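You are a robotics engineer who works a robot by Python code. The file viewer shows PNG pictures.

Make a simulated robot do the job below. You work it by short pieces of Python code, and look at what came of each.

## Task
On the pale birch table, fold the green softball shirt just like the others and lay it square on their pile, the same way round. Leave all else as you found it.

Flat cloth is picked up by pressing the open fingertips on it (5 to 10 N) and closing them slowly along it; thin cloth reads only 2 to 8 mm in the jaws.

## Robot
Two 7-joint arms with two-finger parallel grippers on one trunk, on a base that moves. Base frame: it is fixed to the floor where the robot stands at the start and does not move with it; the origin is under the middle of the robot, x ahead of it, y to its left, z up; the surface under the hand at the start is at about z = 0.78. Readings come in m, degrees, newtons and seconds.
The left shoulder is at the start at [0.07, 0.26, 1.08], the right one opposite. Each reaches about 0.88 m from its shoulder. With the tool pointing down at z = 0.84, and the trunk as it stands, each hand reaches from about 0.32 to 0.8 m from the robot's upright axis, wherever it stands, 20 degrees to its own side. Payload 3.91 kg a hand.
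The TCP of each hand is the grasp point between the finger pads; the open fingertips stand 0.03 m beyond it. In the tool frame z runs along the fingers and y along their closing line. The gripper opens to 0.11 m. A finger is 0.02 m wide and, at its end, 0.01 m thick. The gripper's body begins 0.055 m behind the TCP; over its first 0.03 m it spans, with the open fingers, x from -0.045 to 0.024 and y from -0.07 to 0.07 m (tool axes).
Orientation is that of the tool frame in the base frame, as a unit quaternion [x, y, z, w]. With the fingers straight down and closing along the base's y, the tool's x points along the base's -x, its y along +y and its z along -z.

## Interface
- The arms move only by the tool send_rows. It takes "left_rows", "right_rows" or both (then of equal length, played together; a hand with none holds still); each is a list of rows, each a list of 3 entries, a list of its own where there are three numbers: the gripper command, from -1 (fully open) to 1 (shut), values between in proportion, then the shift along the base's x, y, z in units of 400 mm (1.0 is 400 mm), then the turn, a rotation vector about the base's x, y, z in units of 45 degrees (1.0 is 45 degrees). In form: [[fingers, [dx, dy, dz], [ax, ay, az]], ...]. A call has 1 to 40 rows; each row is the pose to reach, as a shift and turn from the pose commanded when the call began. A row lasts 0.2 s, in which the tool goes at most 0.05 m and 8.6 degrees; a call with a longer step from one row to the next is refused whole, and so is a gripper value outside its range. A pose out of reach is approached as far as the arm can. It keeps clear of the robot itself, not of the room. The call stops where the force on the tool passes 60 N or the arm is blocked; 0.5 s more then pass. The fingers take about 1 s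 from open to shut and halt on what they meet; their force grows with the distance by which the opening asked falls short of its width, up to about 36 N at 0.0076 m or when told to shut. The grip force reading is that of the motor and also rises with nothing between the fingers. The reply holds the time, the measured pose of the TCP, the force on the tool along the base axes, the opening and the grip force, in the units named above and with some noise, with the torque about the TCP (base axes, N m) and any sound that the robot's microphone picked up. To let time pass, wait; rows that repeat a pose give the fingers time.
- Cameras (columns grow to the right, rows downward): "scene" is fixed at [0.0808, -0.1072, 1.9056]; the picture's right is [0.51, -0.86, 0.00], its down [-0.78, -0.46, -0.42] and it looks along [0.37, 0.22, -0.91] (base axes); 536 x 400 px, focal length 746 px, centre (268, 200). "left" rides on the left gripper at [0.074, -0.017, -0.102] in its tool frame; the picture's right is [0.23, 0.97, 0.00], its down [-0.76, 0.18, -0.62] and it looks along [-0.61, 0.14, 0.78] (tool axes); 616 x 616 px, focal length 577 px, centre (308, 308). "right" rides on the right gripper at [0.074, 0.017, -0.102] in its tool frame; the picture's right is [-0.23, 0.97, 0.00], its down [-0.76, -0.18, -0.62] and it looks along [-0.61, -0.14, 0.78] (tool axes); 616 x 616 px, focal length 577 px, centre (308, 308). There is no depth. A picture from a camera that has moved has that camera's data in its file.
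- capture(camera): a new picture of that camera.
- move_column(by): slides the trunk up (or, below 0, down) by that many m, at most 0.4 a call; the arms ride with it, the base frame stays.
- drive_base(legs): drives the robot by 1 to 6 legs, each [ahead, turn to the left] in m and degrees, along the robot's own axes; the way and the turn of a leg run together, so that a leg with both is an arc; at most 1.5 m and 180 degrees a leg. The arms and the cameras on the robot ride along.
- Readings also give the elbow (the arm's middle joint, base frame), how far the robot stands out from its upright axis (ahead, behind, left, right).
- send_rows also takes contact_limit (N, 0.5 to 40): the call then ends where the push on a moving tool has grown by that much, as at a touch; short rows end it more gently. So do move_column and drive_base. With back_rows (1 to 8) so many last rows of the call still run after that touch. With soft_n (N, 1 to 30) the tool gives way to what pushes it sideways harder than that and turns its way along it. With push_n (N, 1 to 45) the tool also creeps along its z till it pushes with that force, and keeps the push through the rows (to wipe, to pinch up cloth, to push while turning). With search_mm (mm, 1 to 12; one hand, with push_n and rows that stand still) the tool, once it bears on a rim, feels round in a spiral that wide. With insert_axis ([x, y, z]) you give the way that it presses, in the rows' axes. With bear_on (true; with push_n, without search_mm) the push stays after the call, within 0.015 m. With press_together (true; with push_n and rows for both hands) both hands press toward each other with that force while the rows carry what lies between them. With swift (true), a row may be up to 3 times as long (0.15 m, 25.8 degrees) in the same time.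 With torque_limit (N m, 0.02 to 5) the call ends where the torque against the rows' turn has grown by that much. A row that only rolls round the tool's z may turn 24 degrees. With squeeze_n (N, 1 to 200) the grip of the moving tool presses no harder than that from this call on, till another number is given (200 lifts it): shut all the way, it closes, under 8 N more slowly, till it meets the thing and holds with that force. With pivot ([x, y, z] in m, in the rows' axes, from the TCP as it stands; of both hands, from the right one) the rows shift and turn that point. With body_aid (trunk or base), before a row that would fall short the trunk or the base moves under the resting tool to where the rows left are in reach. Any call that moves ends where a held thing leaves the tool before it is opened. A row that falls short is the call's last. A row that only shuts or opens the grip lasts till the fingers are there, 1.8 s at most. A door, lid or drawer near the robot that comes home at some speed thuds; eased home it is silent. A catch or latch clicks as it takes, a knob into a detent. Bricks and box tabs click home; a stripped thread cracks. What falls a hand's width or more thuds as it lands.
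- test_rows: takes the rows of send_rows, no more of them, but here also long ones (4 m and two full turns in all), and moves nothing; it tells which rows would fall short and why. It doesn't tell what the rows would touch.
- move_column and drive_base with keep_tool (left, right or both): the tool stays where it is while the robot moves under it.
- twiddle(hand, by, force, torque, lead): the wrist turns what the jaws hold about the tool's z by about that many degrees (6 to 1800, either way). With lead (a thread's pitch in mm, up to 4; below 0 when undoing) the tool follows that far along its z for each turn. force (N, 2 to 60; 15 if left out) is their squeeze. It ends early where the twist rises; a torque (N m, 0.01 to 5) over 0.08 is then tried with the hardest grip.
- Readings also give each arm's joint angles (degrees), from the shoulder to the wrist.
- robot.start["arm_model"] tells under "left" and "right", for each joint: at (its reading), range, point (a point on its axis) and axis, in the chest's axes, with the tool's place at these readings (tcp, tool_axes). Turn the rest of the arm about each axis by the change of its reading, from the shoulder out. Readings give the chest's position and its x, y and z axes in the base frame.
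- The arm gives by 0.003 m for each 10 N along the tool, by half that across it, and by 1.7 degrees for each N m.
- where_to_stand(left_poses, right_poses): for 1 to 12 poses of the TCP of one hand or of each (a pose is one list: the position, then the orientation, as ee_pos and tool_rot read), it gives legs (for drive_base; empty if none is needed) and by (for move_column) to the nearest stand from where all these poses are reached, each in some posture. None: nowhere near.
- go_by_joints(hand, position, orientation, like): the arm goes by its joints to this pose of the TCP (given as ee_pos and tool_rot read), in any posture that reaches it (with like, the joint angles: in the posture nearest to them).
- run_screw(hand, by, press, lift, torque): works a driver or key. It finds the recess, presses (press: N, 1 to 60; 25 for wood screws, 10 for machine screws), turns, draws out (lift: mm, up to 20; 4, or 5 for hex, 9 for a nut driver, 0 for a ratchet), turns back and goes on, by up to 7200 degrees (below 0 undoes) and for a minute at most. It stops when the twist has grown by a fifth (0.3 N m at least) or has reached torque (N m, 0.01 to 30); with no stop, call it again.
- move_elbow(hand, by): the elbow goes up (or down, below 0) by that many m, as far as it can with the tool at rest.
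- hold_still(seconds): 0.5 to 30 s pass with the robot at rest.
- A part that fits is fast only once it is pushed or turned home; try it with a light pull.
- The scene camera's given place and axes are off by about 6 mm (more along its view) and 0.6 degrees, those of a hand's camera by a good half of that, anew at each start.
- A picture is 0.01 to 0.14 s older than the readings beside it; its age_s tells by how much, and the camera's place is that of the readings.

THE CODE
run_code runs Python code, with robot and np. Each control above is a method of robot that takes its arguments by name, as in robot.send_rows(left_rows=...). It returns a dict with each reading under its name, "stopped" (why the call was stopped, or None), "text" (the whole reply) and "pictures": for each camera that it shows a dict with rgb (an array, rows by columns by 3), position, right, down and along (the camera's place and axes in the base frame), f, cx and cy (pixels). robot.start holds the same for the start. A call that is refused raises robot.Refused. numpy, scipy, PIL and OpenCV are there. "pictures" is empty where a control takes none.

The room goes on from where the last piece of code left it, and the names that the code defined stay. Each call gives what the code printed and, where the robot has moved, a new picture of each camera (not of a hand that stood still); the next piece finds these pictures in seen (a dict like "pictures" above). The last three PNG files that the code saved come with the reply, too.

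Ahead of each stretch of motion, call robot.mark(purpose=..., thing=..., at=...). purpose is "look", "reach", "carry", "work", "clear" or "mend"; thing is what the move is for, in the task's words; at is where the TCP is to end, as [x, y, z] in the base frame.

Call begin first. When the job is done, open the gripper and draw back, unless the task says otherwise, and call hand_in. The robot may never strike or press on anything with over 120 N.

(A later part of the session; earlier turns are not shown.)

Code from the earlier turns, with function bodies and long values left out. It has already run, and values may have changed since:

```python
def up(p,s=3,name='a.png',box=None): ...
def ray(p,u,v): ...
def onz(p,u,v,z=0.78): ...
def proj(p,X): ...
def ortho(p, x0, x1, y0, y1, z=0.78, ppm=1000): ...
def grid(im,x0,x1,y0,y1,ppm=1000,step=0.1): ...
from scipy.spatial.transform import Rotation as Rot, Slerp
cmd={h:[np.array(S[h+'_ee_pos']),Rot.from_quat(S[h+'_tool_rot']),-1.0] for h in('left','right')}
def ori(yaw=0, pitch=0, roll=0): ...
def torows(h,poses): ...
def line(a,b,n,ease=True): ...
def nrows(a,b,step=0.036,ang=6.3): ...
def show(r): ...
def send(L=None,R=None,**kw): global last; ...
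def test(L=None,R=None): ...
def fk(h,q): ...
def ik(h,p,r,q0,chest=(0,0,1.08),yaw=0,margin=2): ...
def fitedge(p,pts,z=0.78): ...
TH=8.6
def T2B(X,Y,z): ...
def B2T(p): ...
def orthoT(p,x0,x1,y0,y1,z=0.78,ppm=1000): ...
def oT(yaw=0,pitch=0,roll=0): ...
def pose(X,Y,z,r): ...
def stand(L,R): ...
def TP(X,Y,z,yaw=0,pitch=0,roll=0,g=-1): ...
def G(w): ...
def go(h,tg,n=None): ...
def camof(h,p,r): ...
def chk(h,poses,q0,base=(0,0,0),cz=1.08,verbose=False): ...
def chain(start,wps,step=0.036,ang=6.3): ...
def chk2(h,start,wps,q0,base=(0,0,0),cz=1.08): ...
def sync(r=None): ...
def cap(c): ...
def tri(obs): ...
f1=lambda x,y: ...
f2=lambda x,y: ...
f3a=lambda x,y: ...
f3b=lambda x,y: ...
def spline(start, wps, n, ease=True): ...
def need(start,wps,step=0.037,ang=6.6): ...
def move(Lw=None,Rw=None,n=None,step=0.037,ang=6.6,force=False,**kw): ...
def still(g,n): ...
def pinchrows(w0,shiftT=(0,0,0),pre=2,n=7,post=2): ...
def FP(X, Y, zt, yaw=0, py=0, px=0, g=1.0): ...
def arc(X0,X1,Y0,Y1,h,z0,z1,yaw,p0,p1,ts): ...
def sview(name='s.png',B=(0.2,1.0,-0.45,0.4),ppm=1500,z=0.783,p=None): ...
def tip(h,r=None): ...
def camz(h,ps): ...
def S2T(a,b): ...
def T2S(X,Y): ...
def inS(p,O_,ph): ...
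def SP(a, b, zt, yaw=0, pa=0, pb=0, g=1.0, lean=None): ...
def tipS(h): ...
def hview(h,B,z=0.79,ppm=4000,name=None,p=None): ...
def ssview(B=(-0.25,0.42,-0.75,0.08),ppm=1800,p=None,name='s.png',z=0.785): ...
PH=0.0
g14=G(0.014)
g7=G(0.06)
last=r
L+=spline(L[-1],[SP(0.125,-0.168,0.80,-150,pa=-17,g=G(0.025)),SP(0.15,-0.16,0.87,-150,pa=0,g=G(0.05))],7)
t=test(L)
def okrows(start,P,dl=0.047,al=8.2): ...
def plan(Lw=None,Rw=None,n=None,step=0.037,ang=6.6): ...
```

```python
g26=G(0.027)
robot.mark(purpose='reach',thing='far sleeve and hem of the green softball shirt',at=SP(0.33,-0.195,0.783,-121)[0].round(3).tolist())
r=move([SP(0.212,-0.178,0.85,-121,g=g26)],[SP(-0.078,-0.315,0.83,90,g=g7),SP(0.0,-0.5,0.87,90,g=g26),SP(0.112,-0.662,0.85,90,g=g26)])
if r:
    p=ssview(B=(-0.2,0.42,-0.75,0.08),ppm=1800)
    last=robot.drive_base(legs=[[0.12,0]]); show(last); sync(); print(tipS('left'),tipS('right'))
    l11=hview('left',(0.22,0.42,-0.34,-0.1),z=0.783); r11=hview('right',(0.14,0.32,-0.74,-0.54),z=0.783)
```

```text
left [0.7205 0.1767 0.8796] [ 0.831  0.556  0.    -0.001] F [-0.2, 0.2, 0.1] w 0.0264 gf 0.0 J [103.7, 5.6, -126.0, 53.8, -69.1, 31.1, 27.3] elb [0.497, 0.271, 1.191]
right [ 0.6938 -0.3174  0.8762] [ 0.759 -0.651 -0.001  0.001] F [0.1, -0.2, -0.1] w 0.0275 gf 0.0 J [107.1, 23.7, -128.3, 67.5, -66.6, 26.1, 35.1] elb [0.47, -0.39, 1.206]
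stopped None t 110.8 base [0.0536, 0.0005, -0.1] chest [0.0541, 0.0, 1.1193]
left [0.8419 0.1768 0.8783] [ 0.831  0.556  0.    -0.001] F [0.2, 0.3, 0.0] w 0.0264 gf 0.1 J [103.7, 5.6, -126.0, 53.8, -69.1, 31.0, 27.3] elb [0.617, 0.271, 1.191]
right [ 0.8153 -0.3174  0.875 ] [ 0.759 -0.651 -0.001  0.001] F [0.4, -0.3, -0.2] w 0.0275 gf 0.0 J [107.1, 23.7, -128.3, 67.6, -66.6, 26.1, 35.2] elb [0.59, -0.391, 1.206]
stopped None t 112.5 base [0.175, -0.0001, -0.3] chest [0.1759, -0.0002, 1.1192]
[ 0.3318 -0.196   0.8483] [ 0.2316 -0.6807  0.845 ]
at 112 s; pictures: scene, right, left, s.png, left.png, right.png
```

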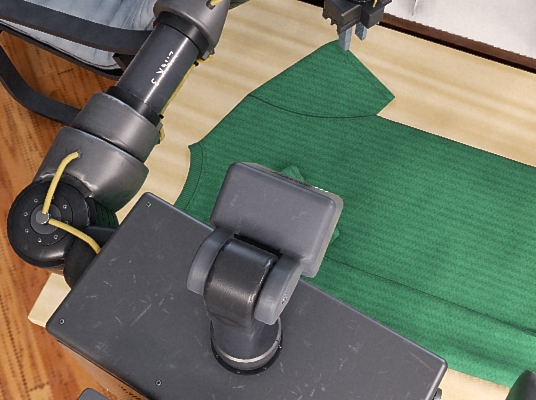

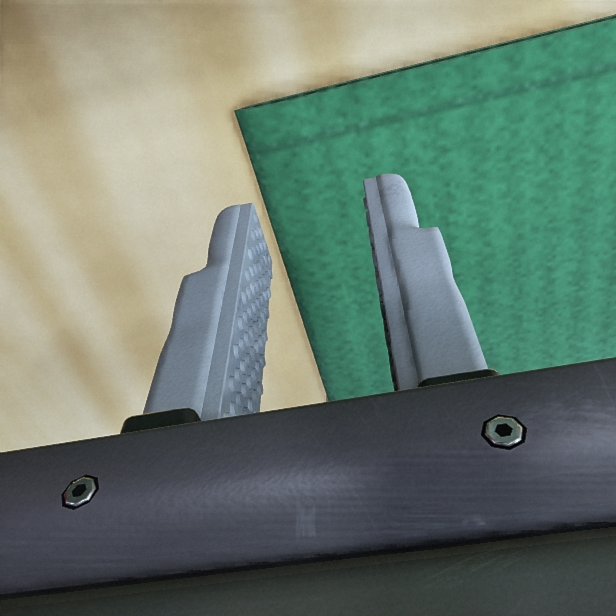

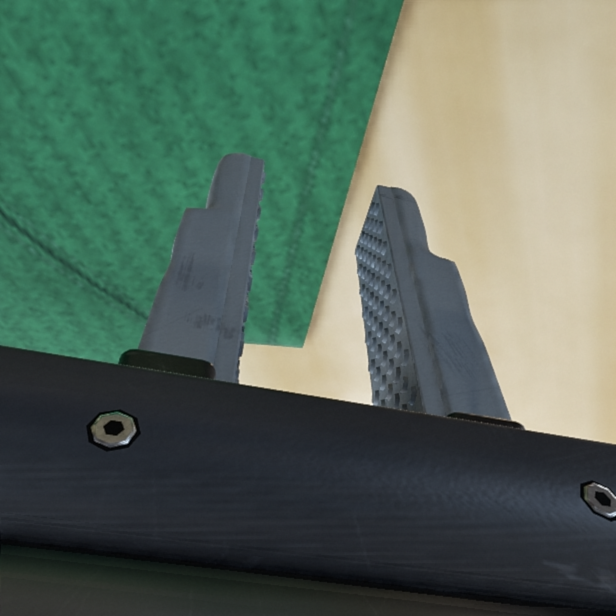

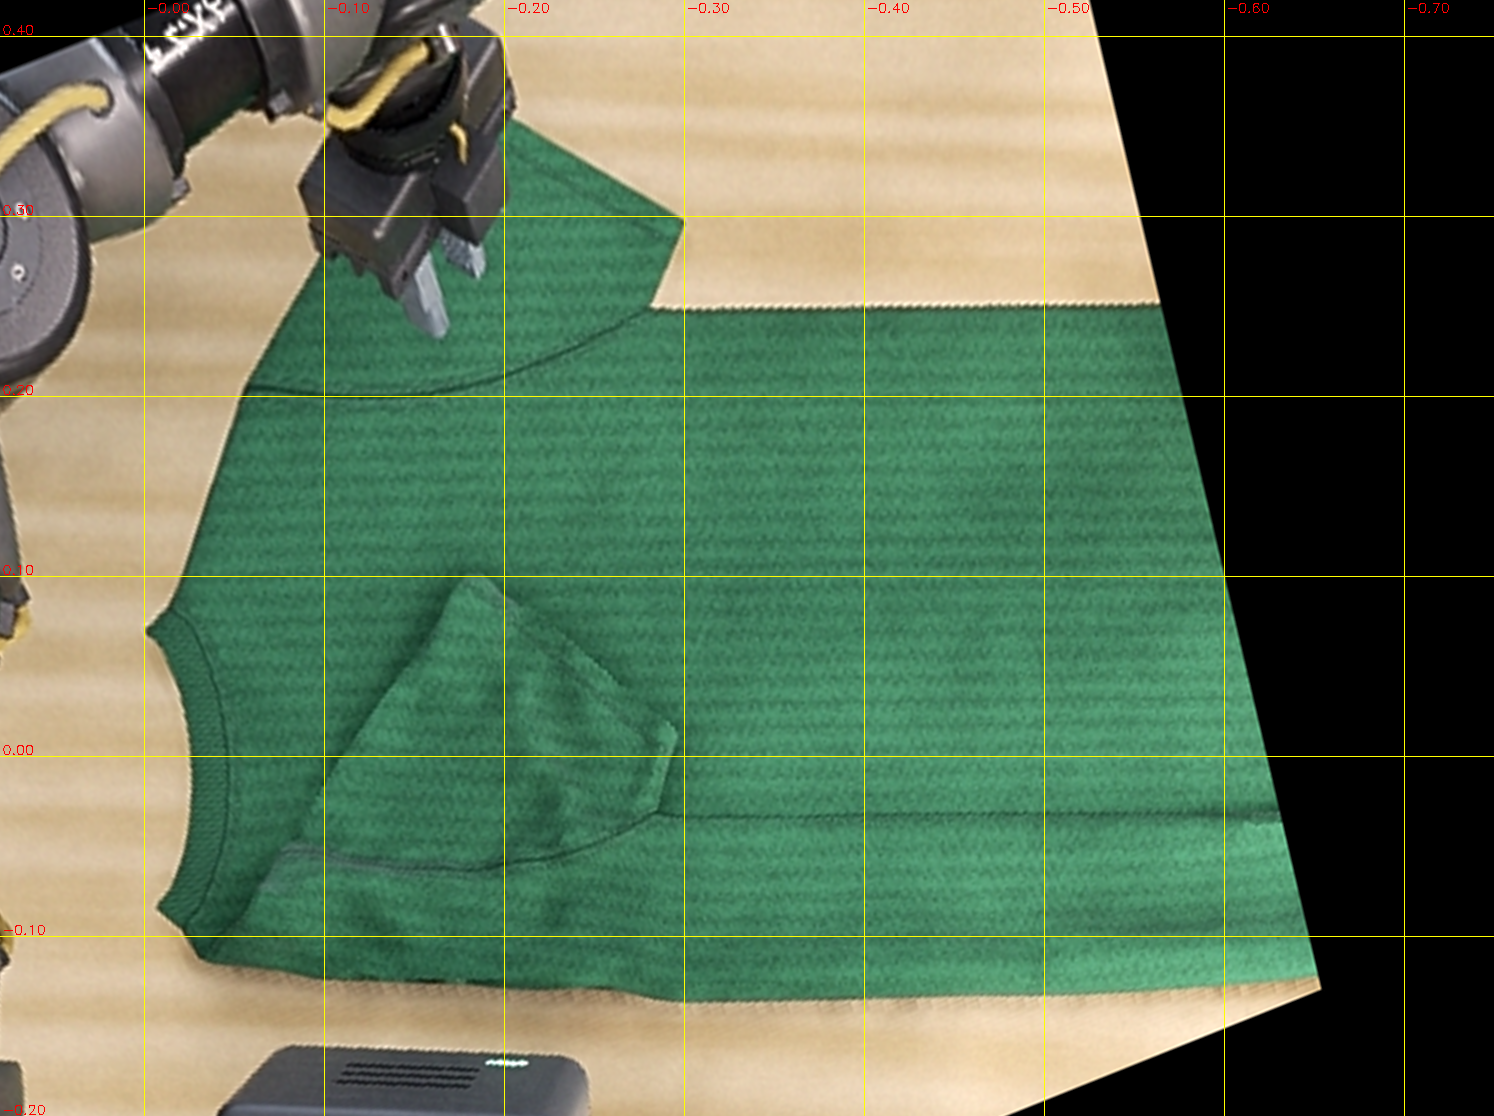

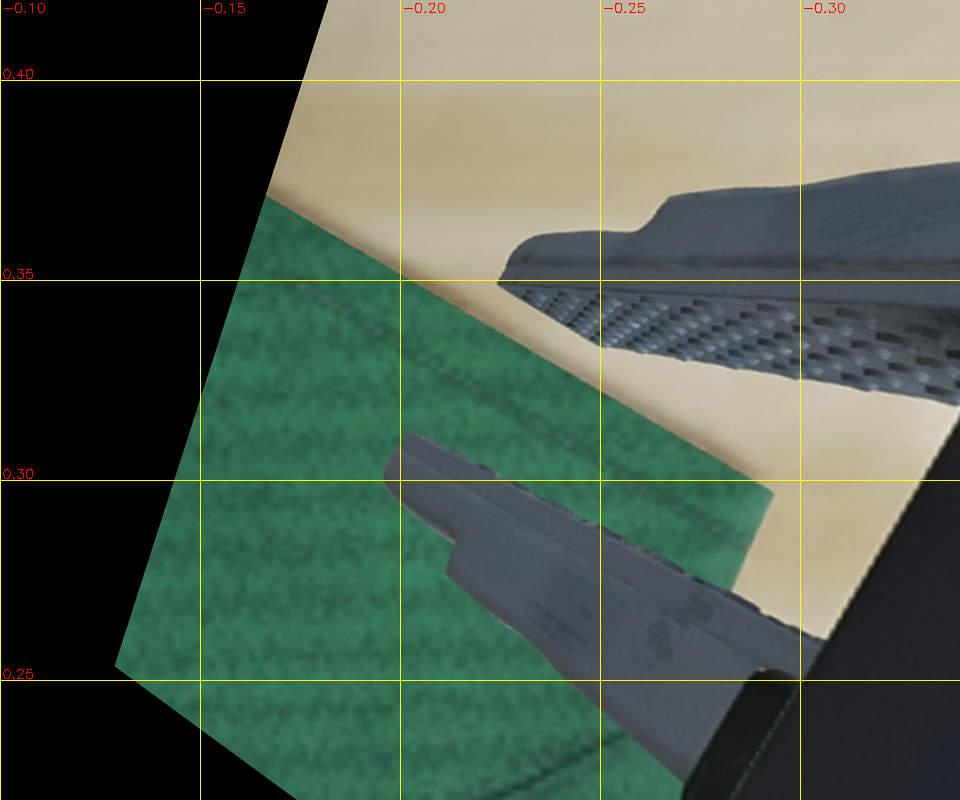

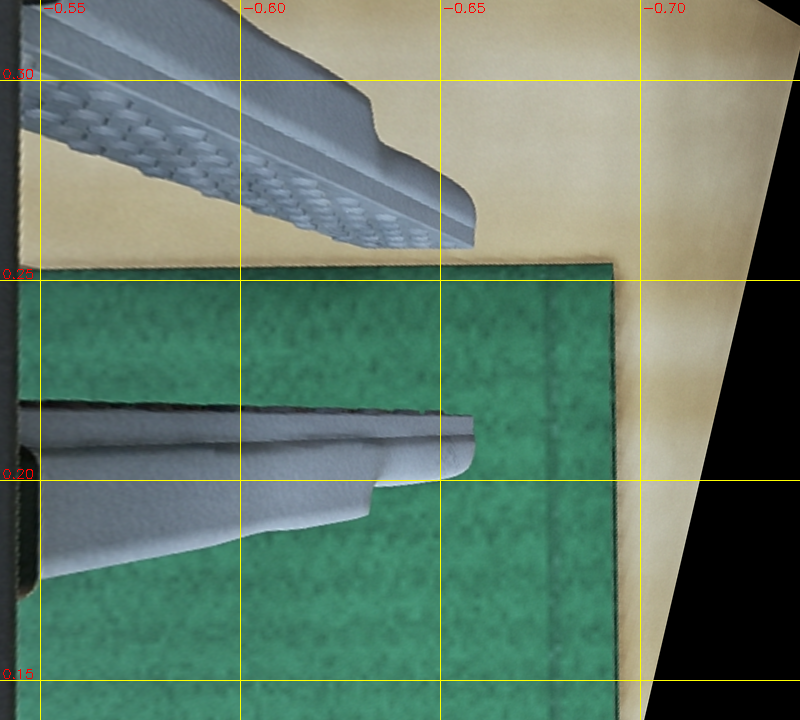

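```python
r=move([SP(0.3343,-0.193,0.787,-120.5,g=g26)],[SP(0.2355,-0.675,0.787,90,g=g26)],n=4)
def pinch2(w0,shS,pre=5,n=4,post=2):
    v=Rot.from_euler('z',TH+PH,degrees=True).apply([shS[0],shS[1],0])/0.4; rows=[[G(w0),[0,0,0],[0,0,0]]]*pre
    for i in range(1,n+1):
        t=i/n; rows.append([G(w0*(1-t)),(v*t).tolist(),[0,0,0]])
    return rows+[rows[-1]]*post
robot.mark(purpose='work',thing='pinch the far side of the green softball shirt',at=SP(0.324,-0.187,0.783,-121)[0].round(3).tolist())
r=robot.send_rows(left_rows=pinch2(0.027,(-0.0095,0.0056),n=5),right_rows=pinch2(0.027,(-0.011,0),n=5),push_n=7); last=r; show(r); sync()
for h in('left','right'): cmd[h][2]=1.0
print(tipS('left'),tipS('right'))
```

```text
left [0.8427 0.1805 0.818 ] [ 0.829  0.56  -0.001 -0.001] F [-0.3, 0.3, 0.3] w 0.0264 gf 0.0 J [97.1, 5.0, -126.8, 50.3, -65.3, 28.1, 27.3] elb [0.623, 0.268, 1.148]
right [ 0.8168 -0.3108  0.8187] [ 0.759 -0.651  0.     0.001] F [0.2, -0.2, 0.3] w 0.0275 gf 0.0 J [99.3, 23.0, -124.6, 63.6, -65.4, 21.1, 33.8] elb [0.6, -0.385, 1.16]
stopped None t 113.7 base [0.1749, -0.0001, -0.3] chest [0.1739, -0.0, 1.1196]
left [0.8326 0.1841 0.8122] [0.828 0.561 0.002 0.003] F [2.0, 0.0, 7.7] w 0.0048 gf 7.6 J [97.1, 7.9, -124.5, 55.7, -64.8, 24.0, 29.4] elb [0.622, 0.286, 1.149]
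right [ 0.8061 -0.3117  0.8128] [ 0.759 -0.651  0.004  0.   ] F [1.5, 0.7, 5.8] w 0.0022 gf 36.1 J [99.1, 25.0, -123.5, 67.7, -65.1, 18.2, 35.6] elb [0.596, -0.397, 1.159]
stopped None t 116.3 base [0.175, -0.0001, -0.3] chest [0.1731, -0.0001, 1.1196]
[ 0.324  -0.1876  0.7822] [ 0.2236 -0.6739  0.7828]
at 116 s; pictures: scene, right, left
```

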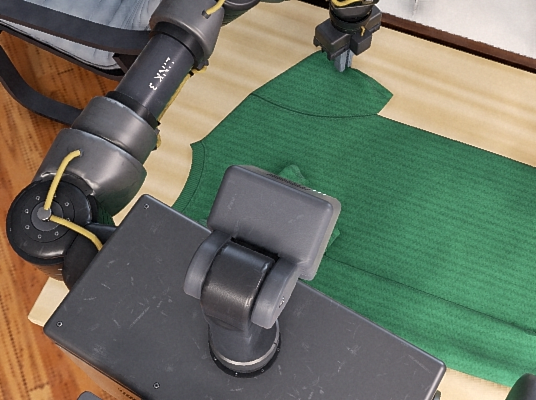

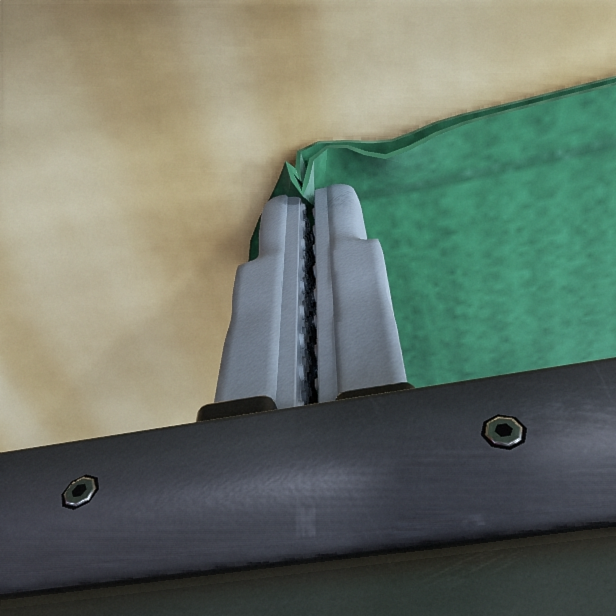

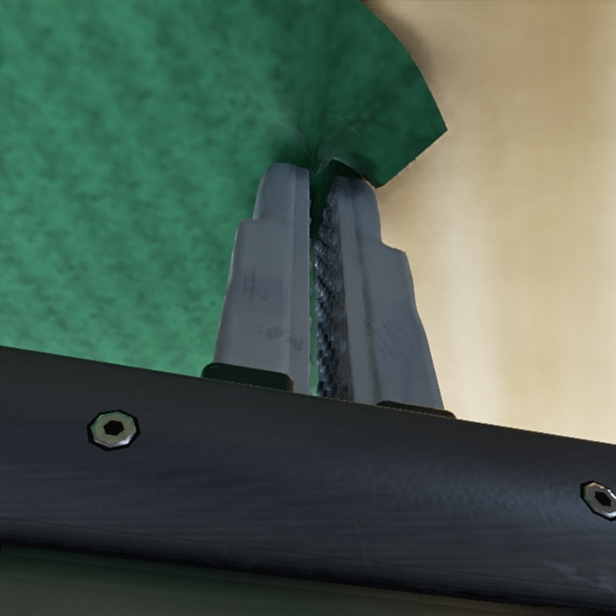

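```python
Lw=[SP(0.285,-0.188,0.868,-113),SP(0.205,-0.188,0.915,-101),SP(0.13,-0.19,0.918,-89,lean=(8,15)),SP(0.075,-0.19,0.90,-79,lean=(16,22))]
Rw=[SP(0.203,-0.674,0.822,90),SP(0.168,-0.674,0.842,90,pa=6),SP(0.137,-0.674,0.843,90,pa=18),SP(0.115,-0.674,0.835,90,pa=30)]
robot.mark(purpose='work',thing='fold the far side of the green softball shirt',at=SP(-0.03,-0.19,0.81,-59,lean=(42,31))[0].round(3).tolist())
r=move(Lw,Rw,n=14)
p=ssview(B=(-0.2,0.42,-0.75,0.08),ppm=1800)
```

```text
left [0.5796 0.1412 0.9254] [0.57  0.81  0.125 0.055] F [-0.3, 0.2, 0.0] w 0.0046 gf 6.1 J [121.6, 9.7, -114.0, 135.7, -69.7, 2.6, 140.6] elb [0.573, 0.295, 1.306]
right [ 0.6836 -0.331   0.858 ] [ 0.732 -0.631  0.166 -0.196] F [0.4, -0.2, 0.7] w 0.002 gf 36.6 J [104.9, 56.7, -117.3, 126.0, -56.1, -26.9, 54.2] elb [0.47, -0.562, 1.165]
stopped None t 119.8 base [0.1749, -0.0001, -0.3] chest [0.1743, 0.0004, 1.1191]
at 120 s; pictures: scene, right, left, s.png
```

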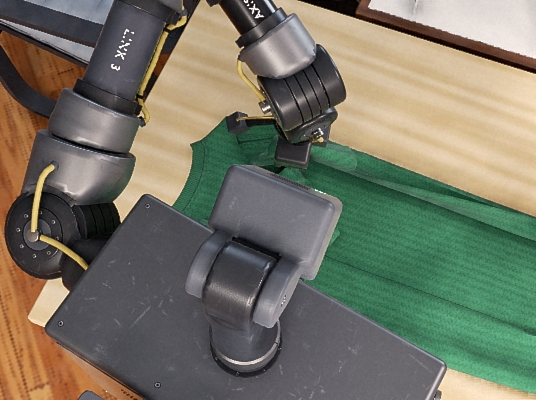

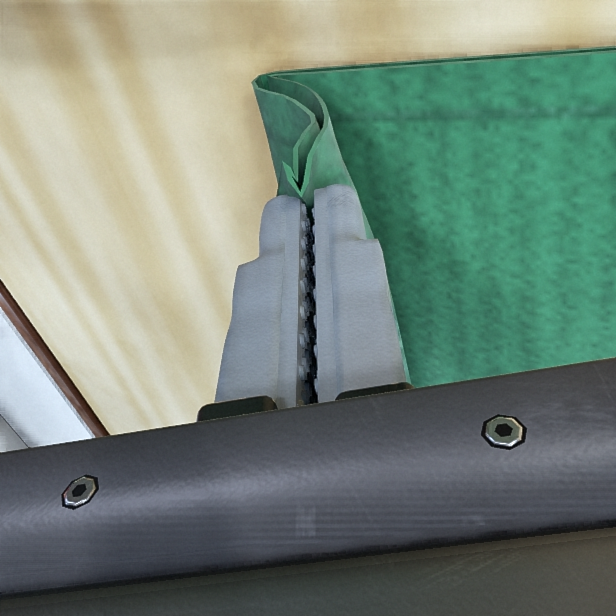

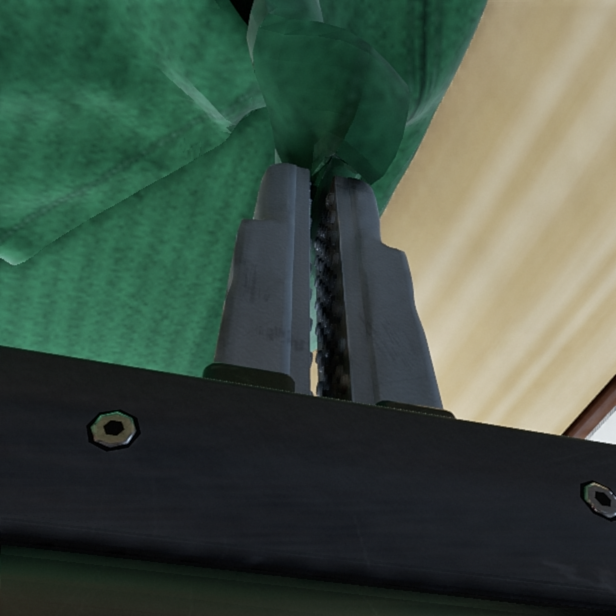

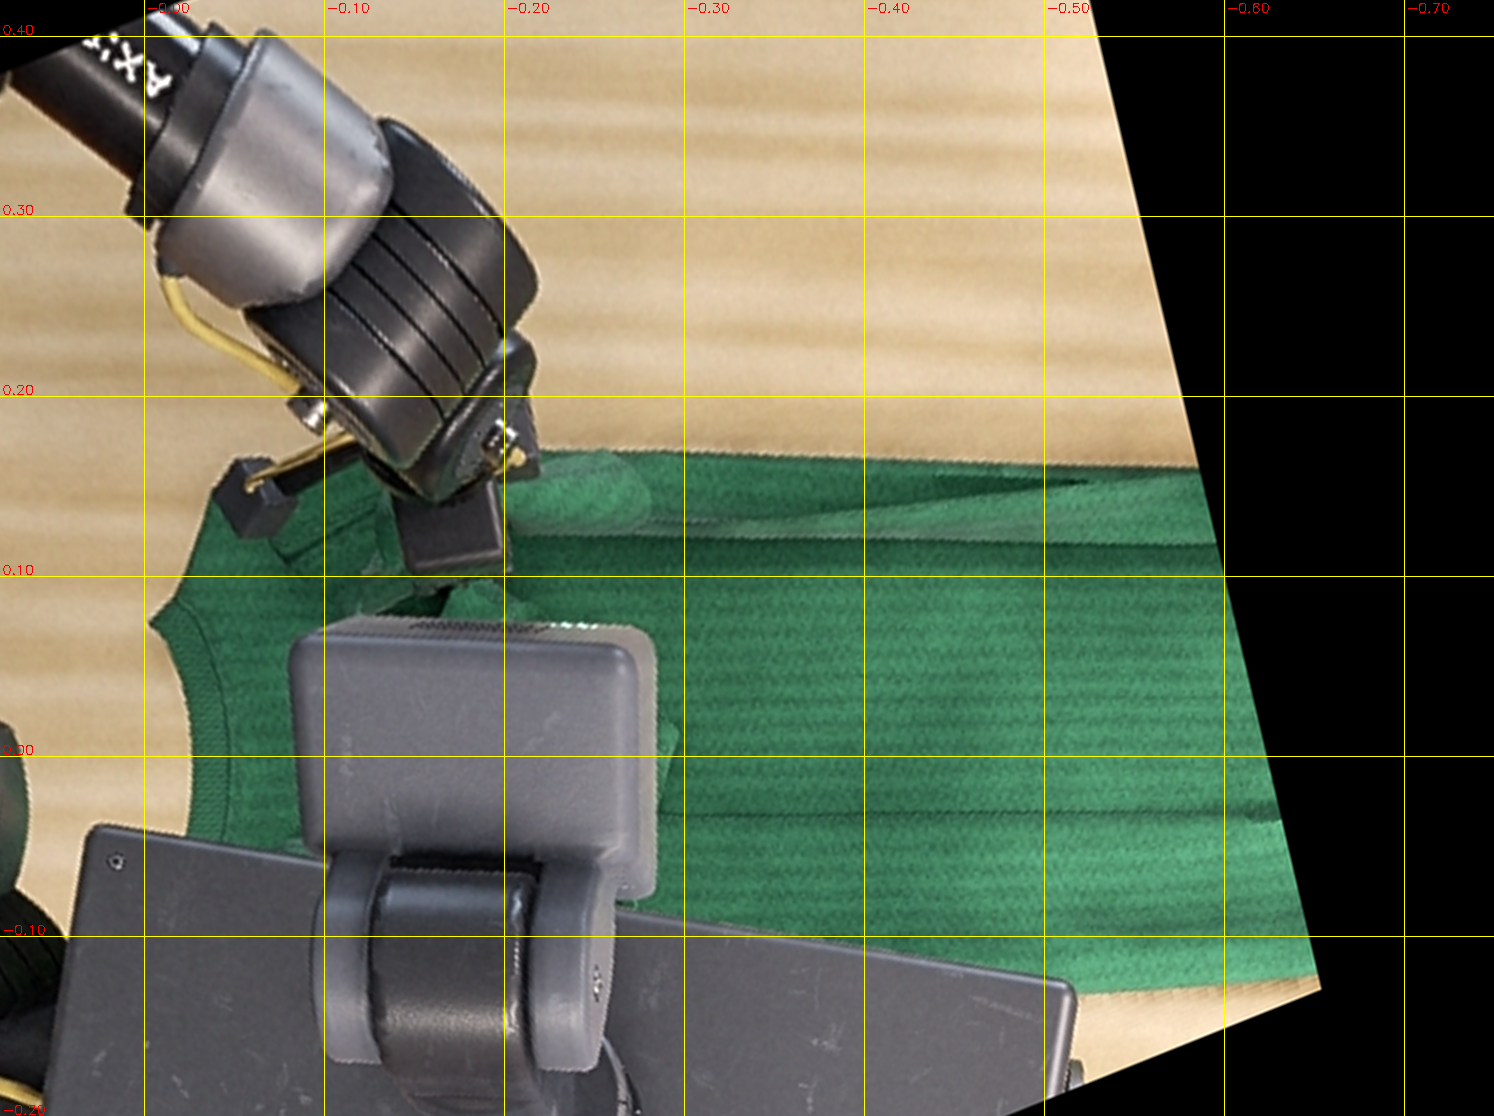

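```python
last=robot.drive_base(legs=[[-0.19,0]],keep_tool='both'); show(last); sync(); print(tipS('left'),tipS('right'))
Lw=[SP(0.015,-0.19,0.862,-68,lean=(30,27)),SP(-0.02,-0.19,0.818,-60,lean=(42,30))]
Rw=[SP(0.095,-0.676,0.822,90,pa=39),SP(0.08,-0.677,0.803,90,pa=46)]
r=move(Lw,Rw,n=8)
p=ssview(B=(-0.2,0.3,-0.75,0.08),ppm=1800)
```

```text
left [0.5796 0.1398 0.9253] [0.571 0.81  0.124 0.054] F [-0.3, 0.3, -0.1] w 0.0046 gf 7.3 J [115.8, 8.7, -122.9, 91.6, -66.8, 10.2, 99.8] elb [0.402, 0.291, 1.269]
right [ 0.6835 -0.3321  0.8571] [ 0.731 -0.632  0.166 -0.196] F [0.1, -0.5, 0.6] w 0.002 gf 36.3 J [99.4, 38.4, -115.7, 80.6, -46.8, -6.3, 34.6] elb [0.365, -0.474, 1.158]
stopped None t 124.9 base [-0.0152, -0.0005, -0.1] chest [-0.016, 0.0001, 1.1198]
[ 0.0744 -0.1903  0.8964] [ 0.114  -0.6755  0.8311]
left [0.4777 0.1175 0.8403] [0.406 0.84  0.324 0.156] F [-0.1, 0.3, 0.2] w 0.0044 gf 6.2 J [110.8, -16.6, -134.7, 113.9, -76.9, -11.9, 165.0] elb [0.395, 0.13, 1.227]
right [ 0.6436 -0.3392  0.8237] [ 0.698 -0.599  0.255 -0.298] F [0.4, -0.6, 1.2] w 0.002 gf 36.1 J [91.8, 50.7, -116.6, 99.0, -24.8, -28.8, 27.1] elb [0.314, -0.536, 1.115]
stopped None t 127.3 base [-0.0151, -0.0005, -0.1] chest [-0.0155, 0.0004, 1.1202]
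at 128 s; pictures: scene, right, left, s.png
```

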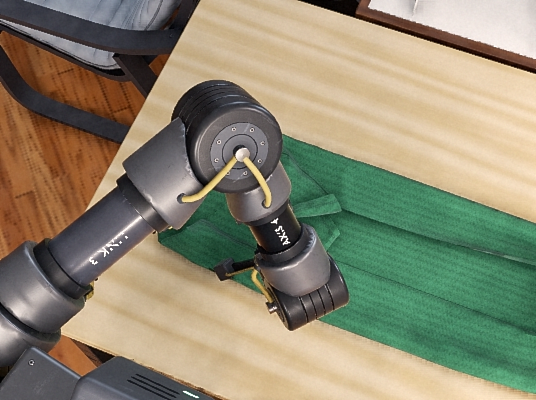

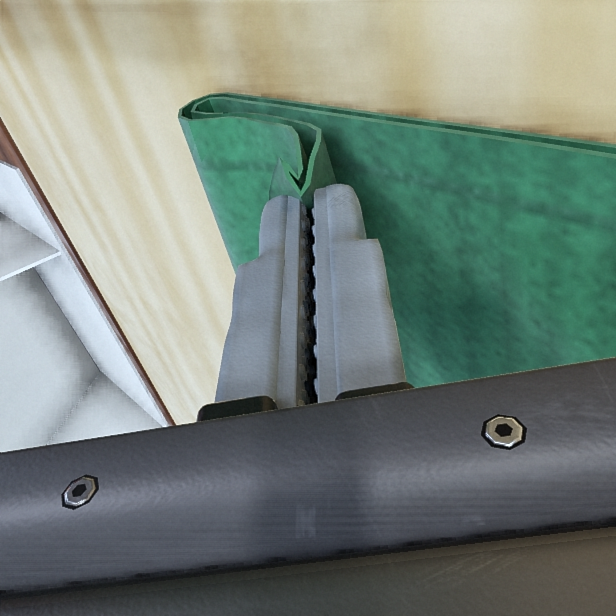

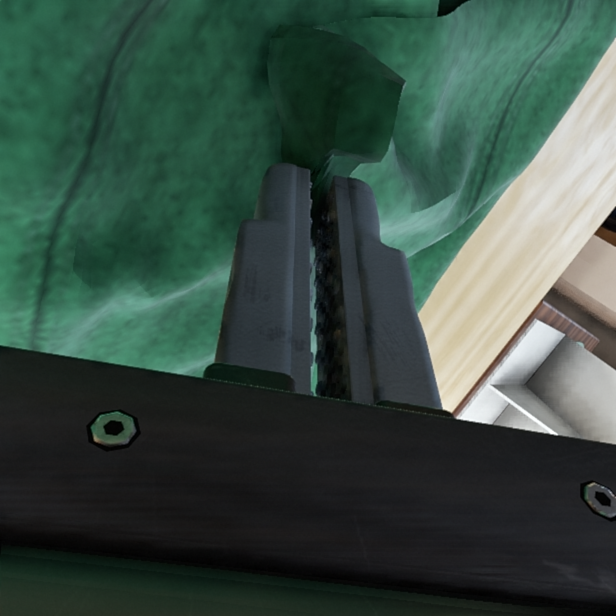

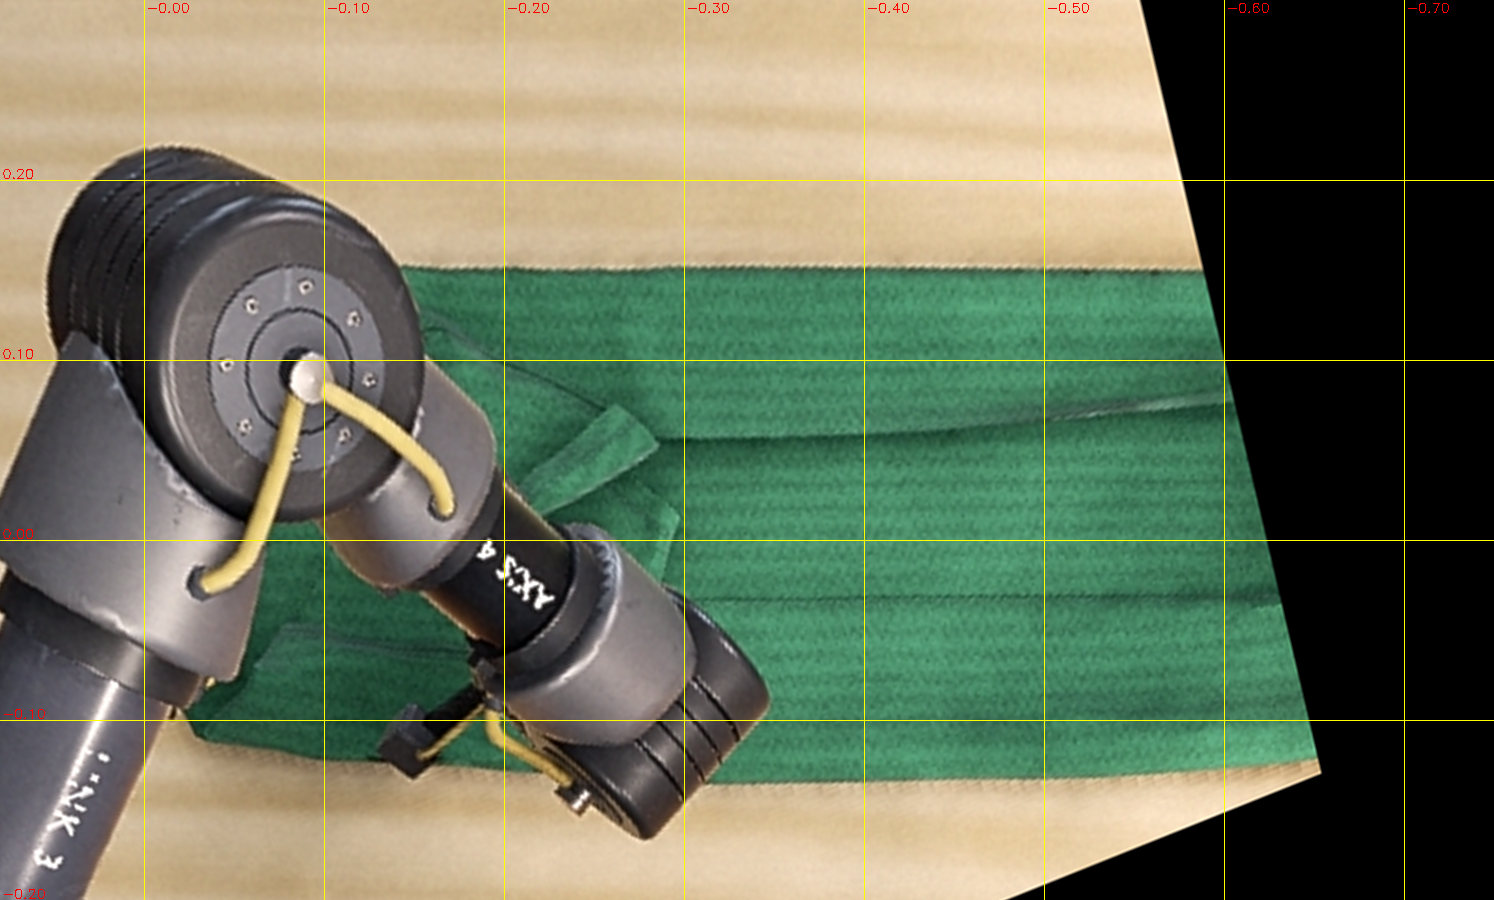

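```python
Lw=[SP(-0.042,-0.194,0.815,-62,lean=(36,30))]
Rw=[SP(0.062,-0.677,0.80,90,pa=47)]
r=move(Lw,Rw,n=4)
p=ssview(B=(-0.2,0.3,-0.75,0.08),ppm=1800)
hview('right',(0.0,0.2,-0.73,-0.55),z=0.786)
```

```text
left [0.4584 0.1122 0.8399] [0.428 0.849 0.282 0.128] F [0.0, 0.3, 0.0] w 0.0044 gf 6.5 J [111.7, -13.4, -131.4, 117.0, -74.4, -10.2, 162.0] elb [0.399, 0.149, 1.235]
right [ 0.6257 -0.3422  0.8204] [ 0.696 -0.597  0.259 -0.304] F [0.9, -0.9, 0.7] w 0.002 gf 36.2 J [90.9, 53.2, -116.7, 102.9, -22.8, -31.7, 25.5] elb [0.302, -0.547, 1.11]
stopped None t 129.0 base [-0.0151, -0.0005, -0.1] chest [-0.0158, -0.0001, 1.1202]
at 129 s; pictures: scene, right, left, s.png, right.png
```

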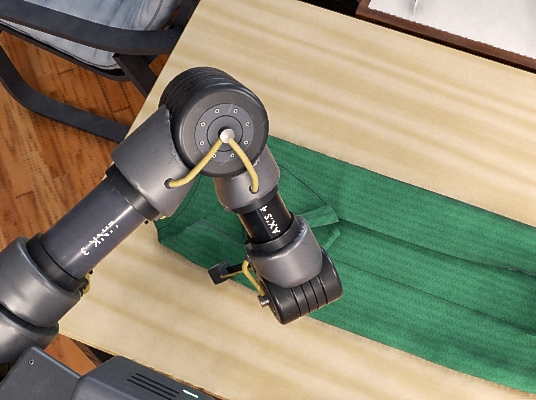

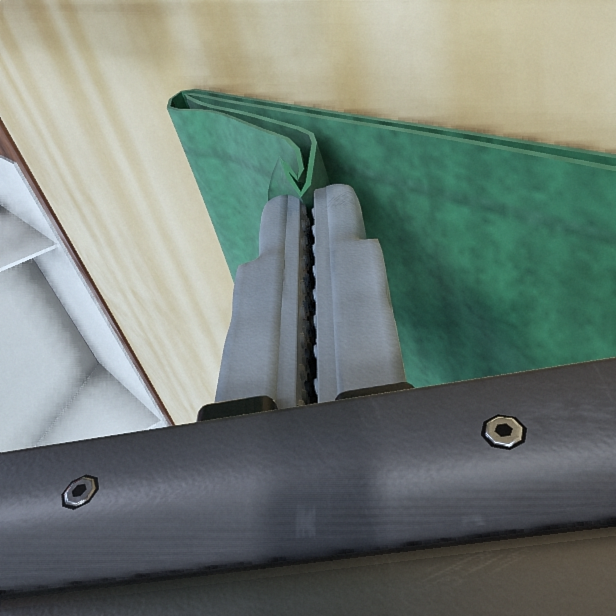

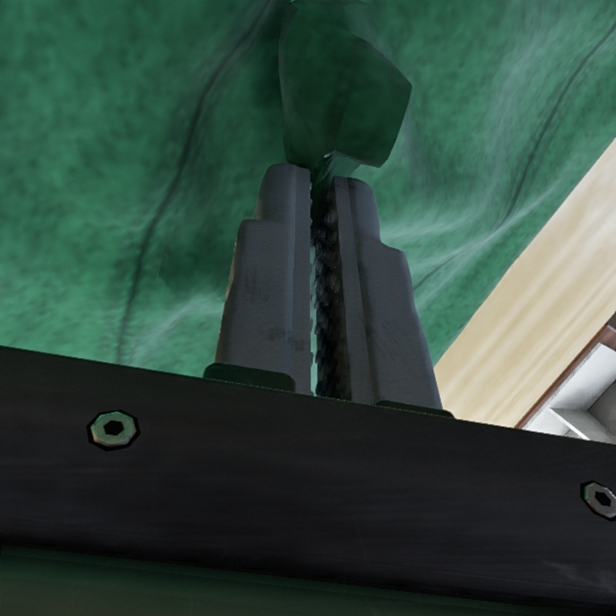

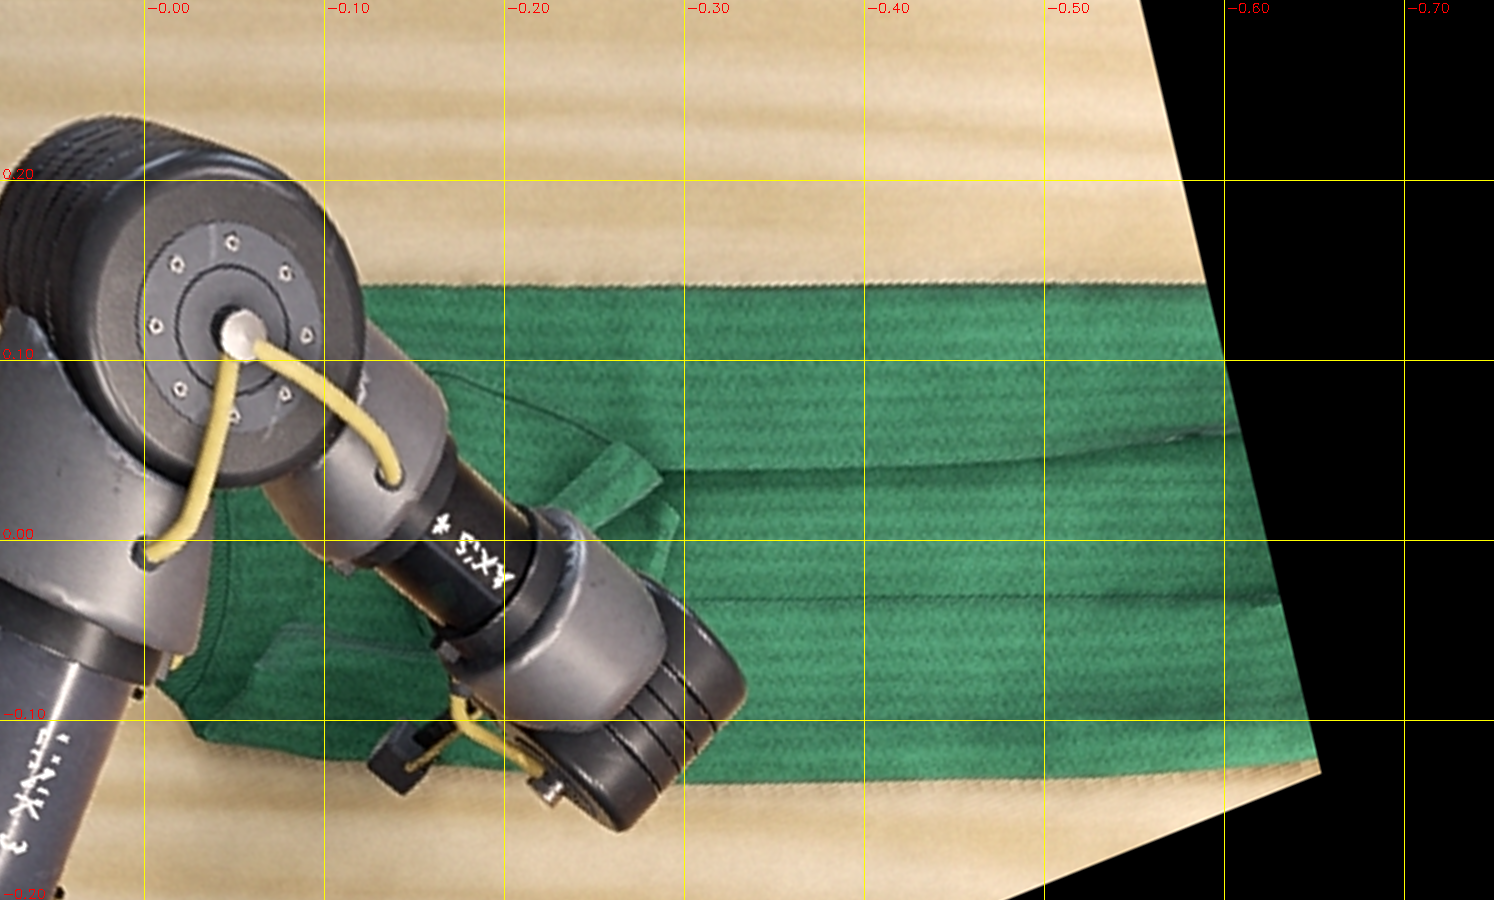

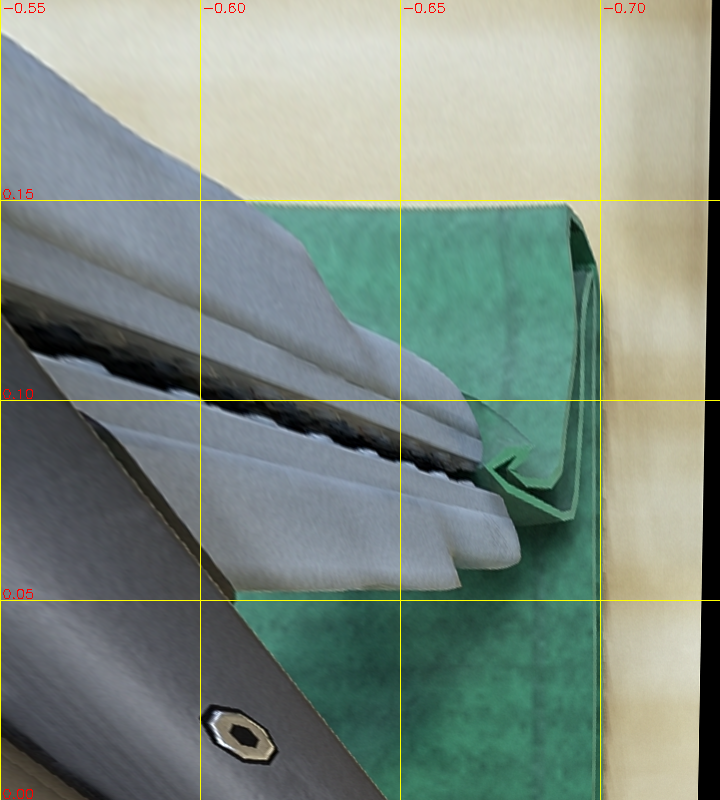

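```python
R=[SP(0.06,-0.678,0.799,90,pa=46,g=g14),SP(0.055,-0.678,0.80,90,pa=45,g=g14),SP(0.043,-0.678,0.80,90,pa=43,g=g14),SP(0.025,-0.678,0.801,90,pa=40,g=g14)]
pinp=lambda z:SP(0.10,-0.19,z,50,lean=(28,50),g=G(0.02))
R+=spline(R[-1],[SP(0.012,-0.67,0.83,88,pa=35,g=g14),SP(0.05,-0.45,0.87,70,lean=(30,25),g=g14),SP(0.09,-0.24,0.85,53,lean=(28,47),g=G(0.02)),pinp(0.80)],18)
t=test(None,R); print(t,okrows(cmd['right'],R))
robot.mark(purpose='reach',thing='hold down the far sleeve of the green softball shirt',at=pinp(0.79)[0].round(3).tolist())
if t.startswith('every'):
    r=send(None,R); show(r); p=ssview(B=(-0.2,0.3,-0.75,0.08),ppm=1800)
```

```text
every row is in reach True
left [0.4586 0.1118 0.8395] [0.428 0.849 0.282 0.128] F [-0.2, 0.1, 0.2] w 0.0044 gf 6.4 J [110.9, -13.7, -131.9, 116.4, -74.3, -10.7, 162.1] elb [0.4, 0.147, 1.235]
right [0.6047 0.1361 0.8264] [-0.475  0.846  0.118  0.212] F [0.4, -1.1, 1.4] w 0.02 gf 0.0 J [87.8, -9.4, -102.2, 58.0, -51.1, -0.5, 100.2] elb [0.421, -0.169, 1.105]
stopped None t 134.1 base [-0.0151, -0.0005, -0.1] chest [-0.0159, 0.0002, 1.1256]
at 134 s; pictures: scene, right, s.png
```

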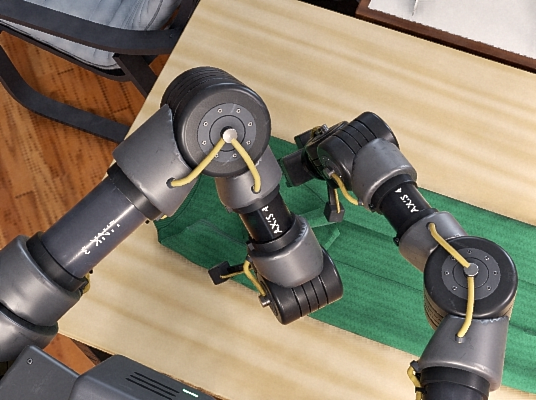

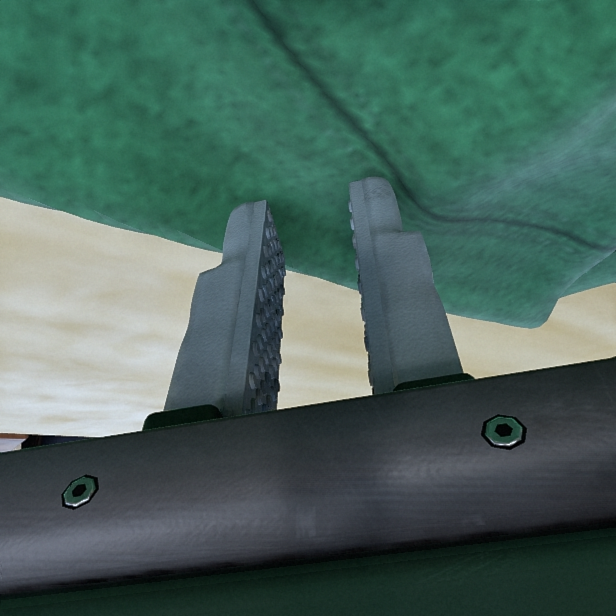

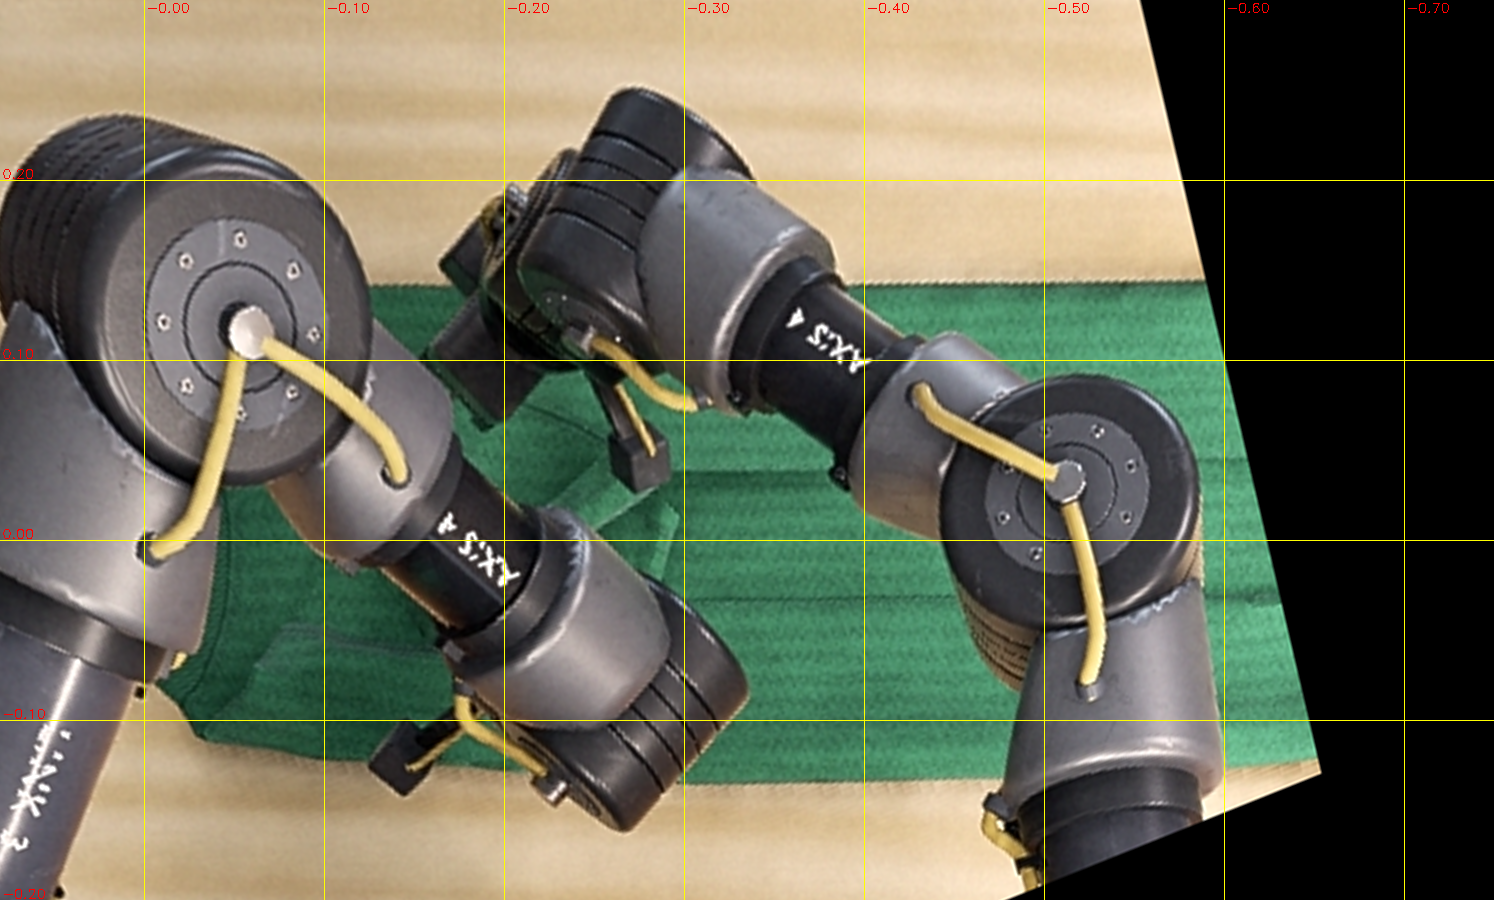

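```python
r=move(None,[pinp(0.793)],n=2)
r=robot.send_rows(right_rows=still(G(0.02),5),push_n=10,bear_on=True); last=r; show(r); print(tipS('right'))
cmd['right'][0]=np.array(r['right_ee_pos'])
robot.mark(purpose='work',thing='draw the far sleeve of the green softball shirt flat',at=SP(-0.085,-0.2,0.808,-62,lean=(28,25))[0].round(3).tolist())
L=[(np.array(cmd['left'][0]),cmd['left'][1],1.0)]+spline(cmd['left'],[SP(-0.08,-0.2,0.808,-64,lean=(30,28))],9)
t=test(L); print(t)
if t.startswith('every'):
    r=send(L,squeeze_n=1.5); show(r); print(tipS('left'))
    p=ssview(B=(-0.2,0.2,-0.4,0.04),ppm=3000)
```

```text
left [0.4586 0.112  0.8397] [0.428 0.849 0.282 0.128] F [0.0, 0.1, 0.2] w 0.0044 gf 6.7 J [110.9, -13.7, -131.8, 116.4, -74.3, -10.7, 162.1] elb [0.4, 0.147, 1.236]
right [0.6043 0.1366 0.8195] [-0.476  0.845  0.118  0.211] F [0.7, -0.7, 2.1] w 0.02 gf 0.1 J [87.2, -9.6, -102.5, 57.5, -50.6, -0.7, 99.7] elb [0.421, -0.168, 1.101]
stopped None t 134.9 base [-0.0151, -0.0005, -0.1] chest [-0.0158, 0.0004, 1.1256]
left [0.4581 0.1116 0.8399] [0.428 0.849 0.282 0.128] F [0.0, 0.2, -0.1] w 0.0044 gf 6.6 J [110.9, -13.7, -131.9, 116.4, -74.3, -10.7, 162.1] elb [0.4, 0.147, 1.235]
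right [0.6057 0.1383 0.8167] [-0.475  0.846  0.118  0.212] F [-1.2, -2.4, 7.9] w 0.02 gf 0.3 J [86.7, -10.1, -102.8, 56.0, -50.3, -0.3, 99.1] elb [0.42, -0.164, 1.098]
stopped None t 136.6 base [-0.0151, -0.0005, -0.1] chest [-0.0167, 0.0, 1.1257]
[ 0.1017 -0.188   0.7902]
every row is in reach
left [0.4286 0.1045 0.8351] [0.446 0.853 0.242 0.119] F [-0.5, 0.5, 0.2] w 0.0 gf 21.8 J [110.6, -12.5, -129.2, 121.4, -72.9, -11.5, 164.2] elb [0.402, 0.154, 1.236]
right [0.6059 0.1388 0.8165] [-0.476  0.845  0.119  0.213] F [-0.7, -2.8, 10.0] w 0.02 gf 0.1 J [86.7, -10.2, -102.8, 55.7, -50.2, -0.1, 98.9] elb [0.419, -0.164, 1.097]
stopped stopped in row 9 (left hand): the held thing left the tool; the commanded pose is now the measured one t 138.5 base [-0.0151, -0.0005, -0.1] chest [-0.017, 0.0, 1.1256]
[-0.0738 -0.1985  0.8095]
at 139 s; pictures: scene, right, left, s.png
```

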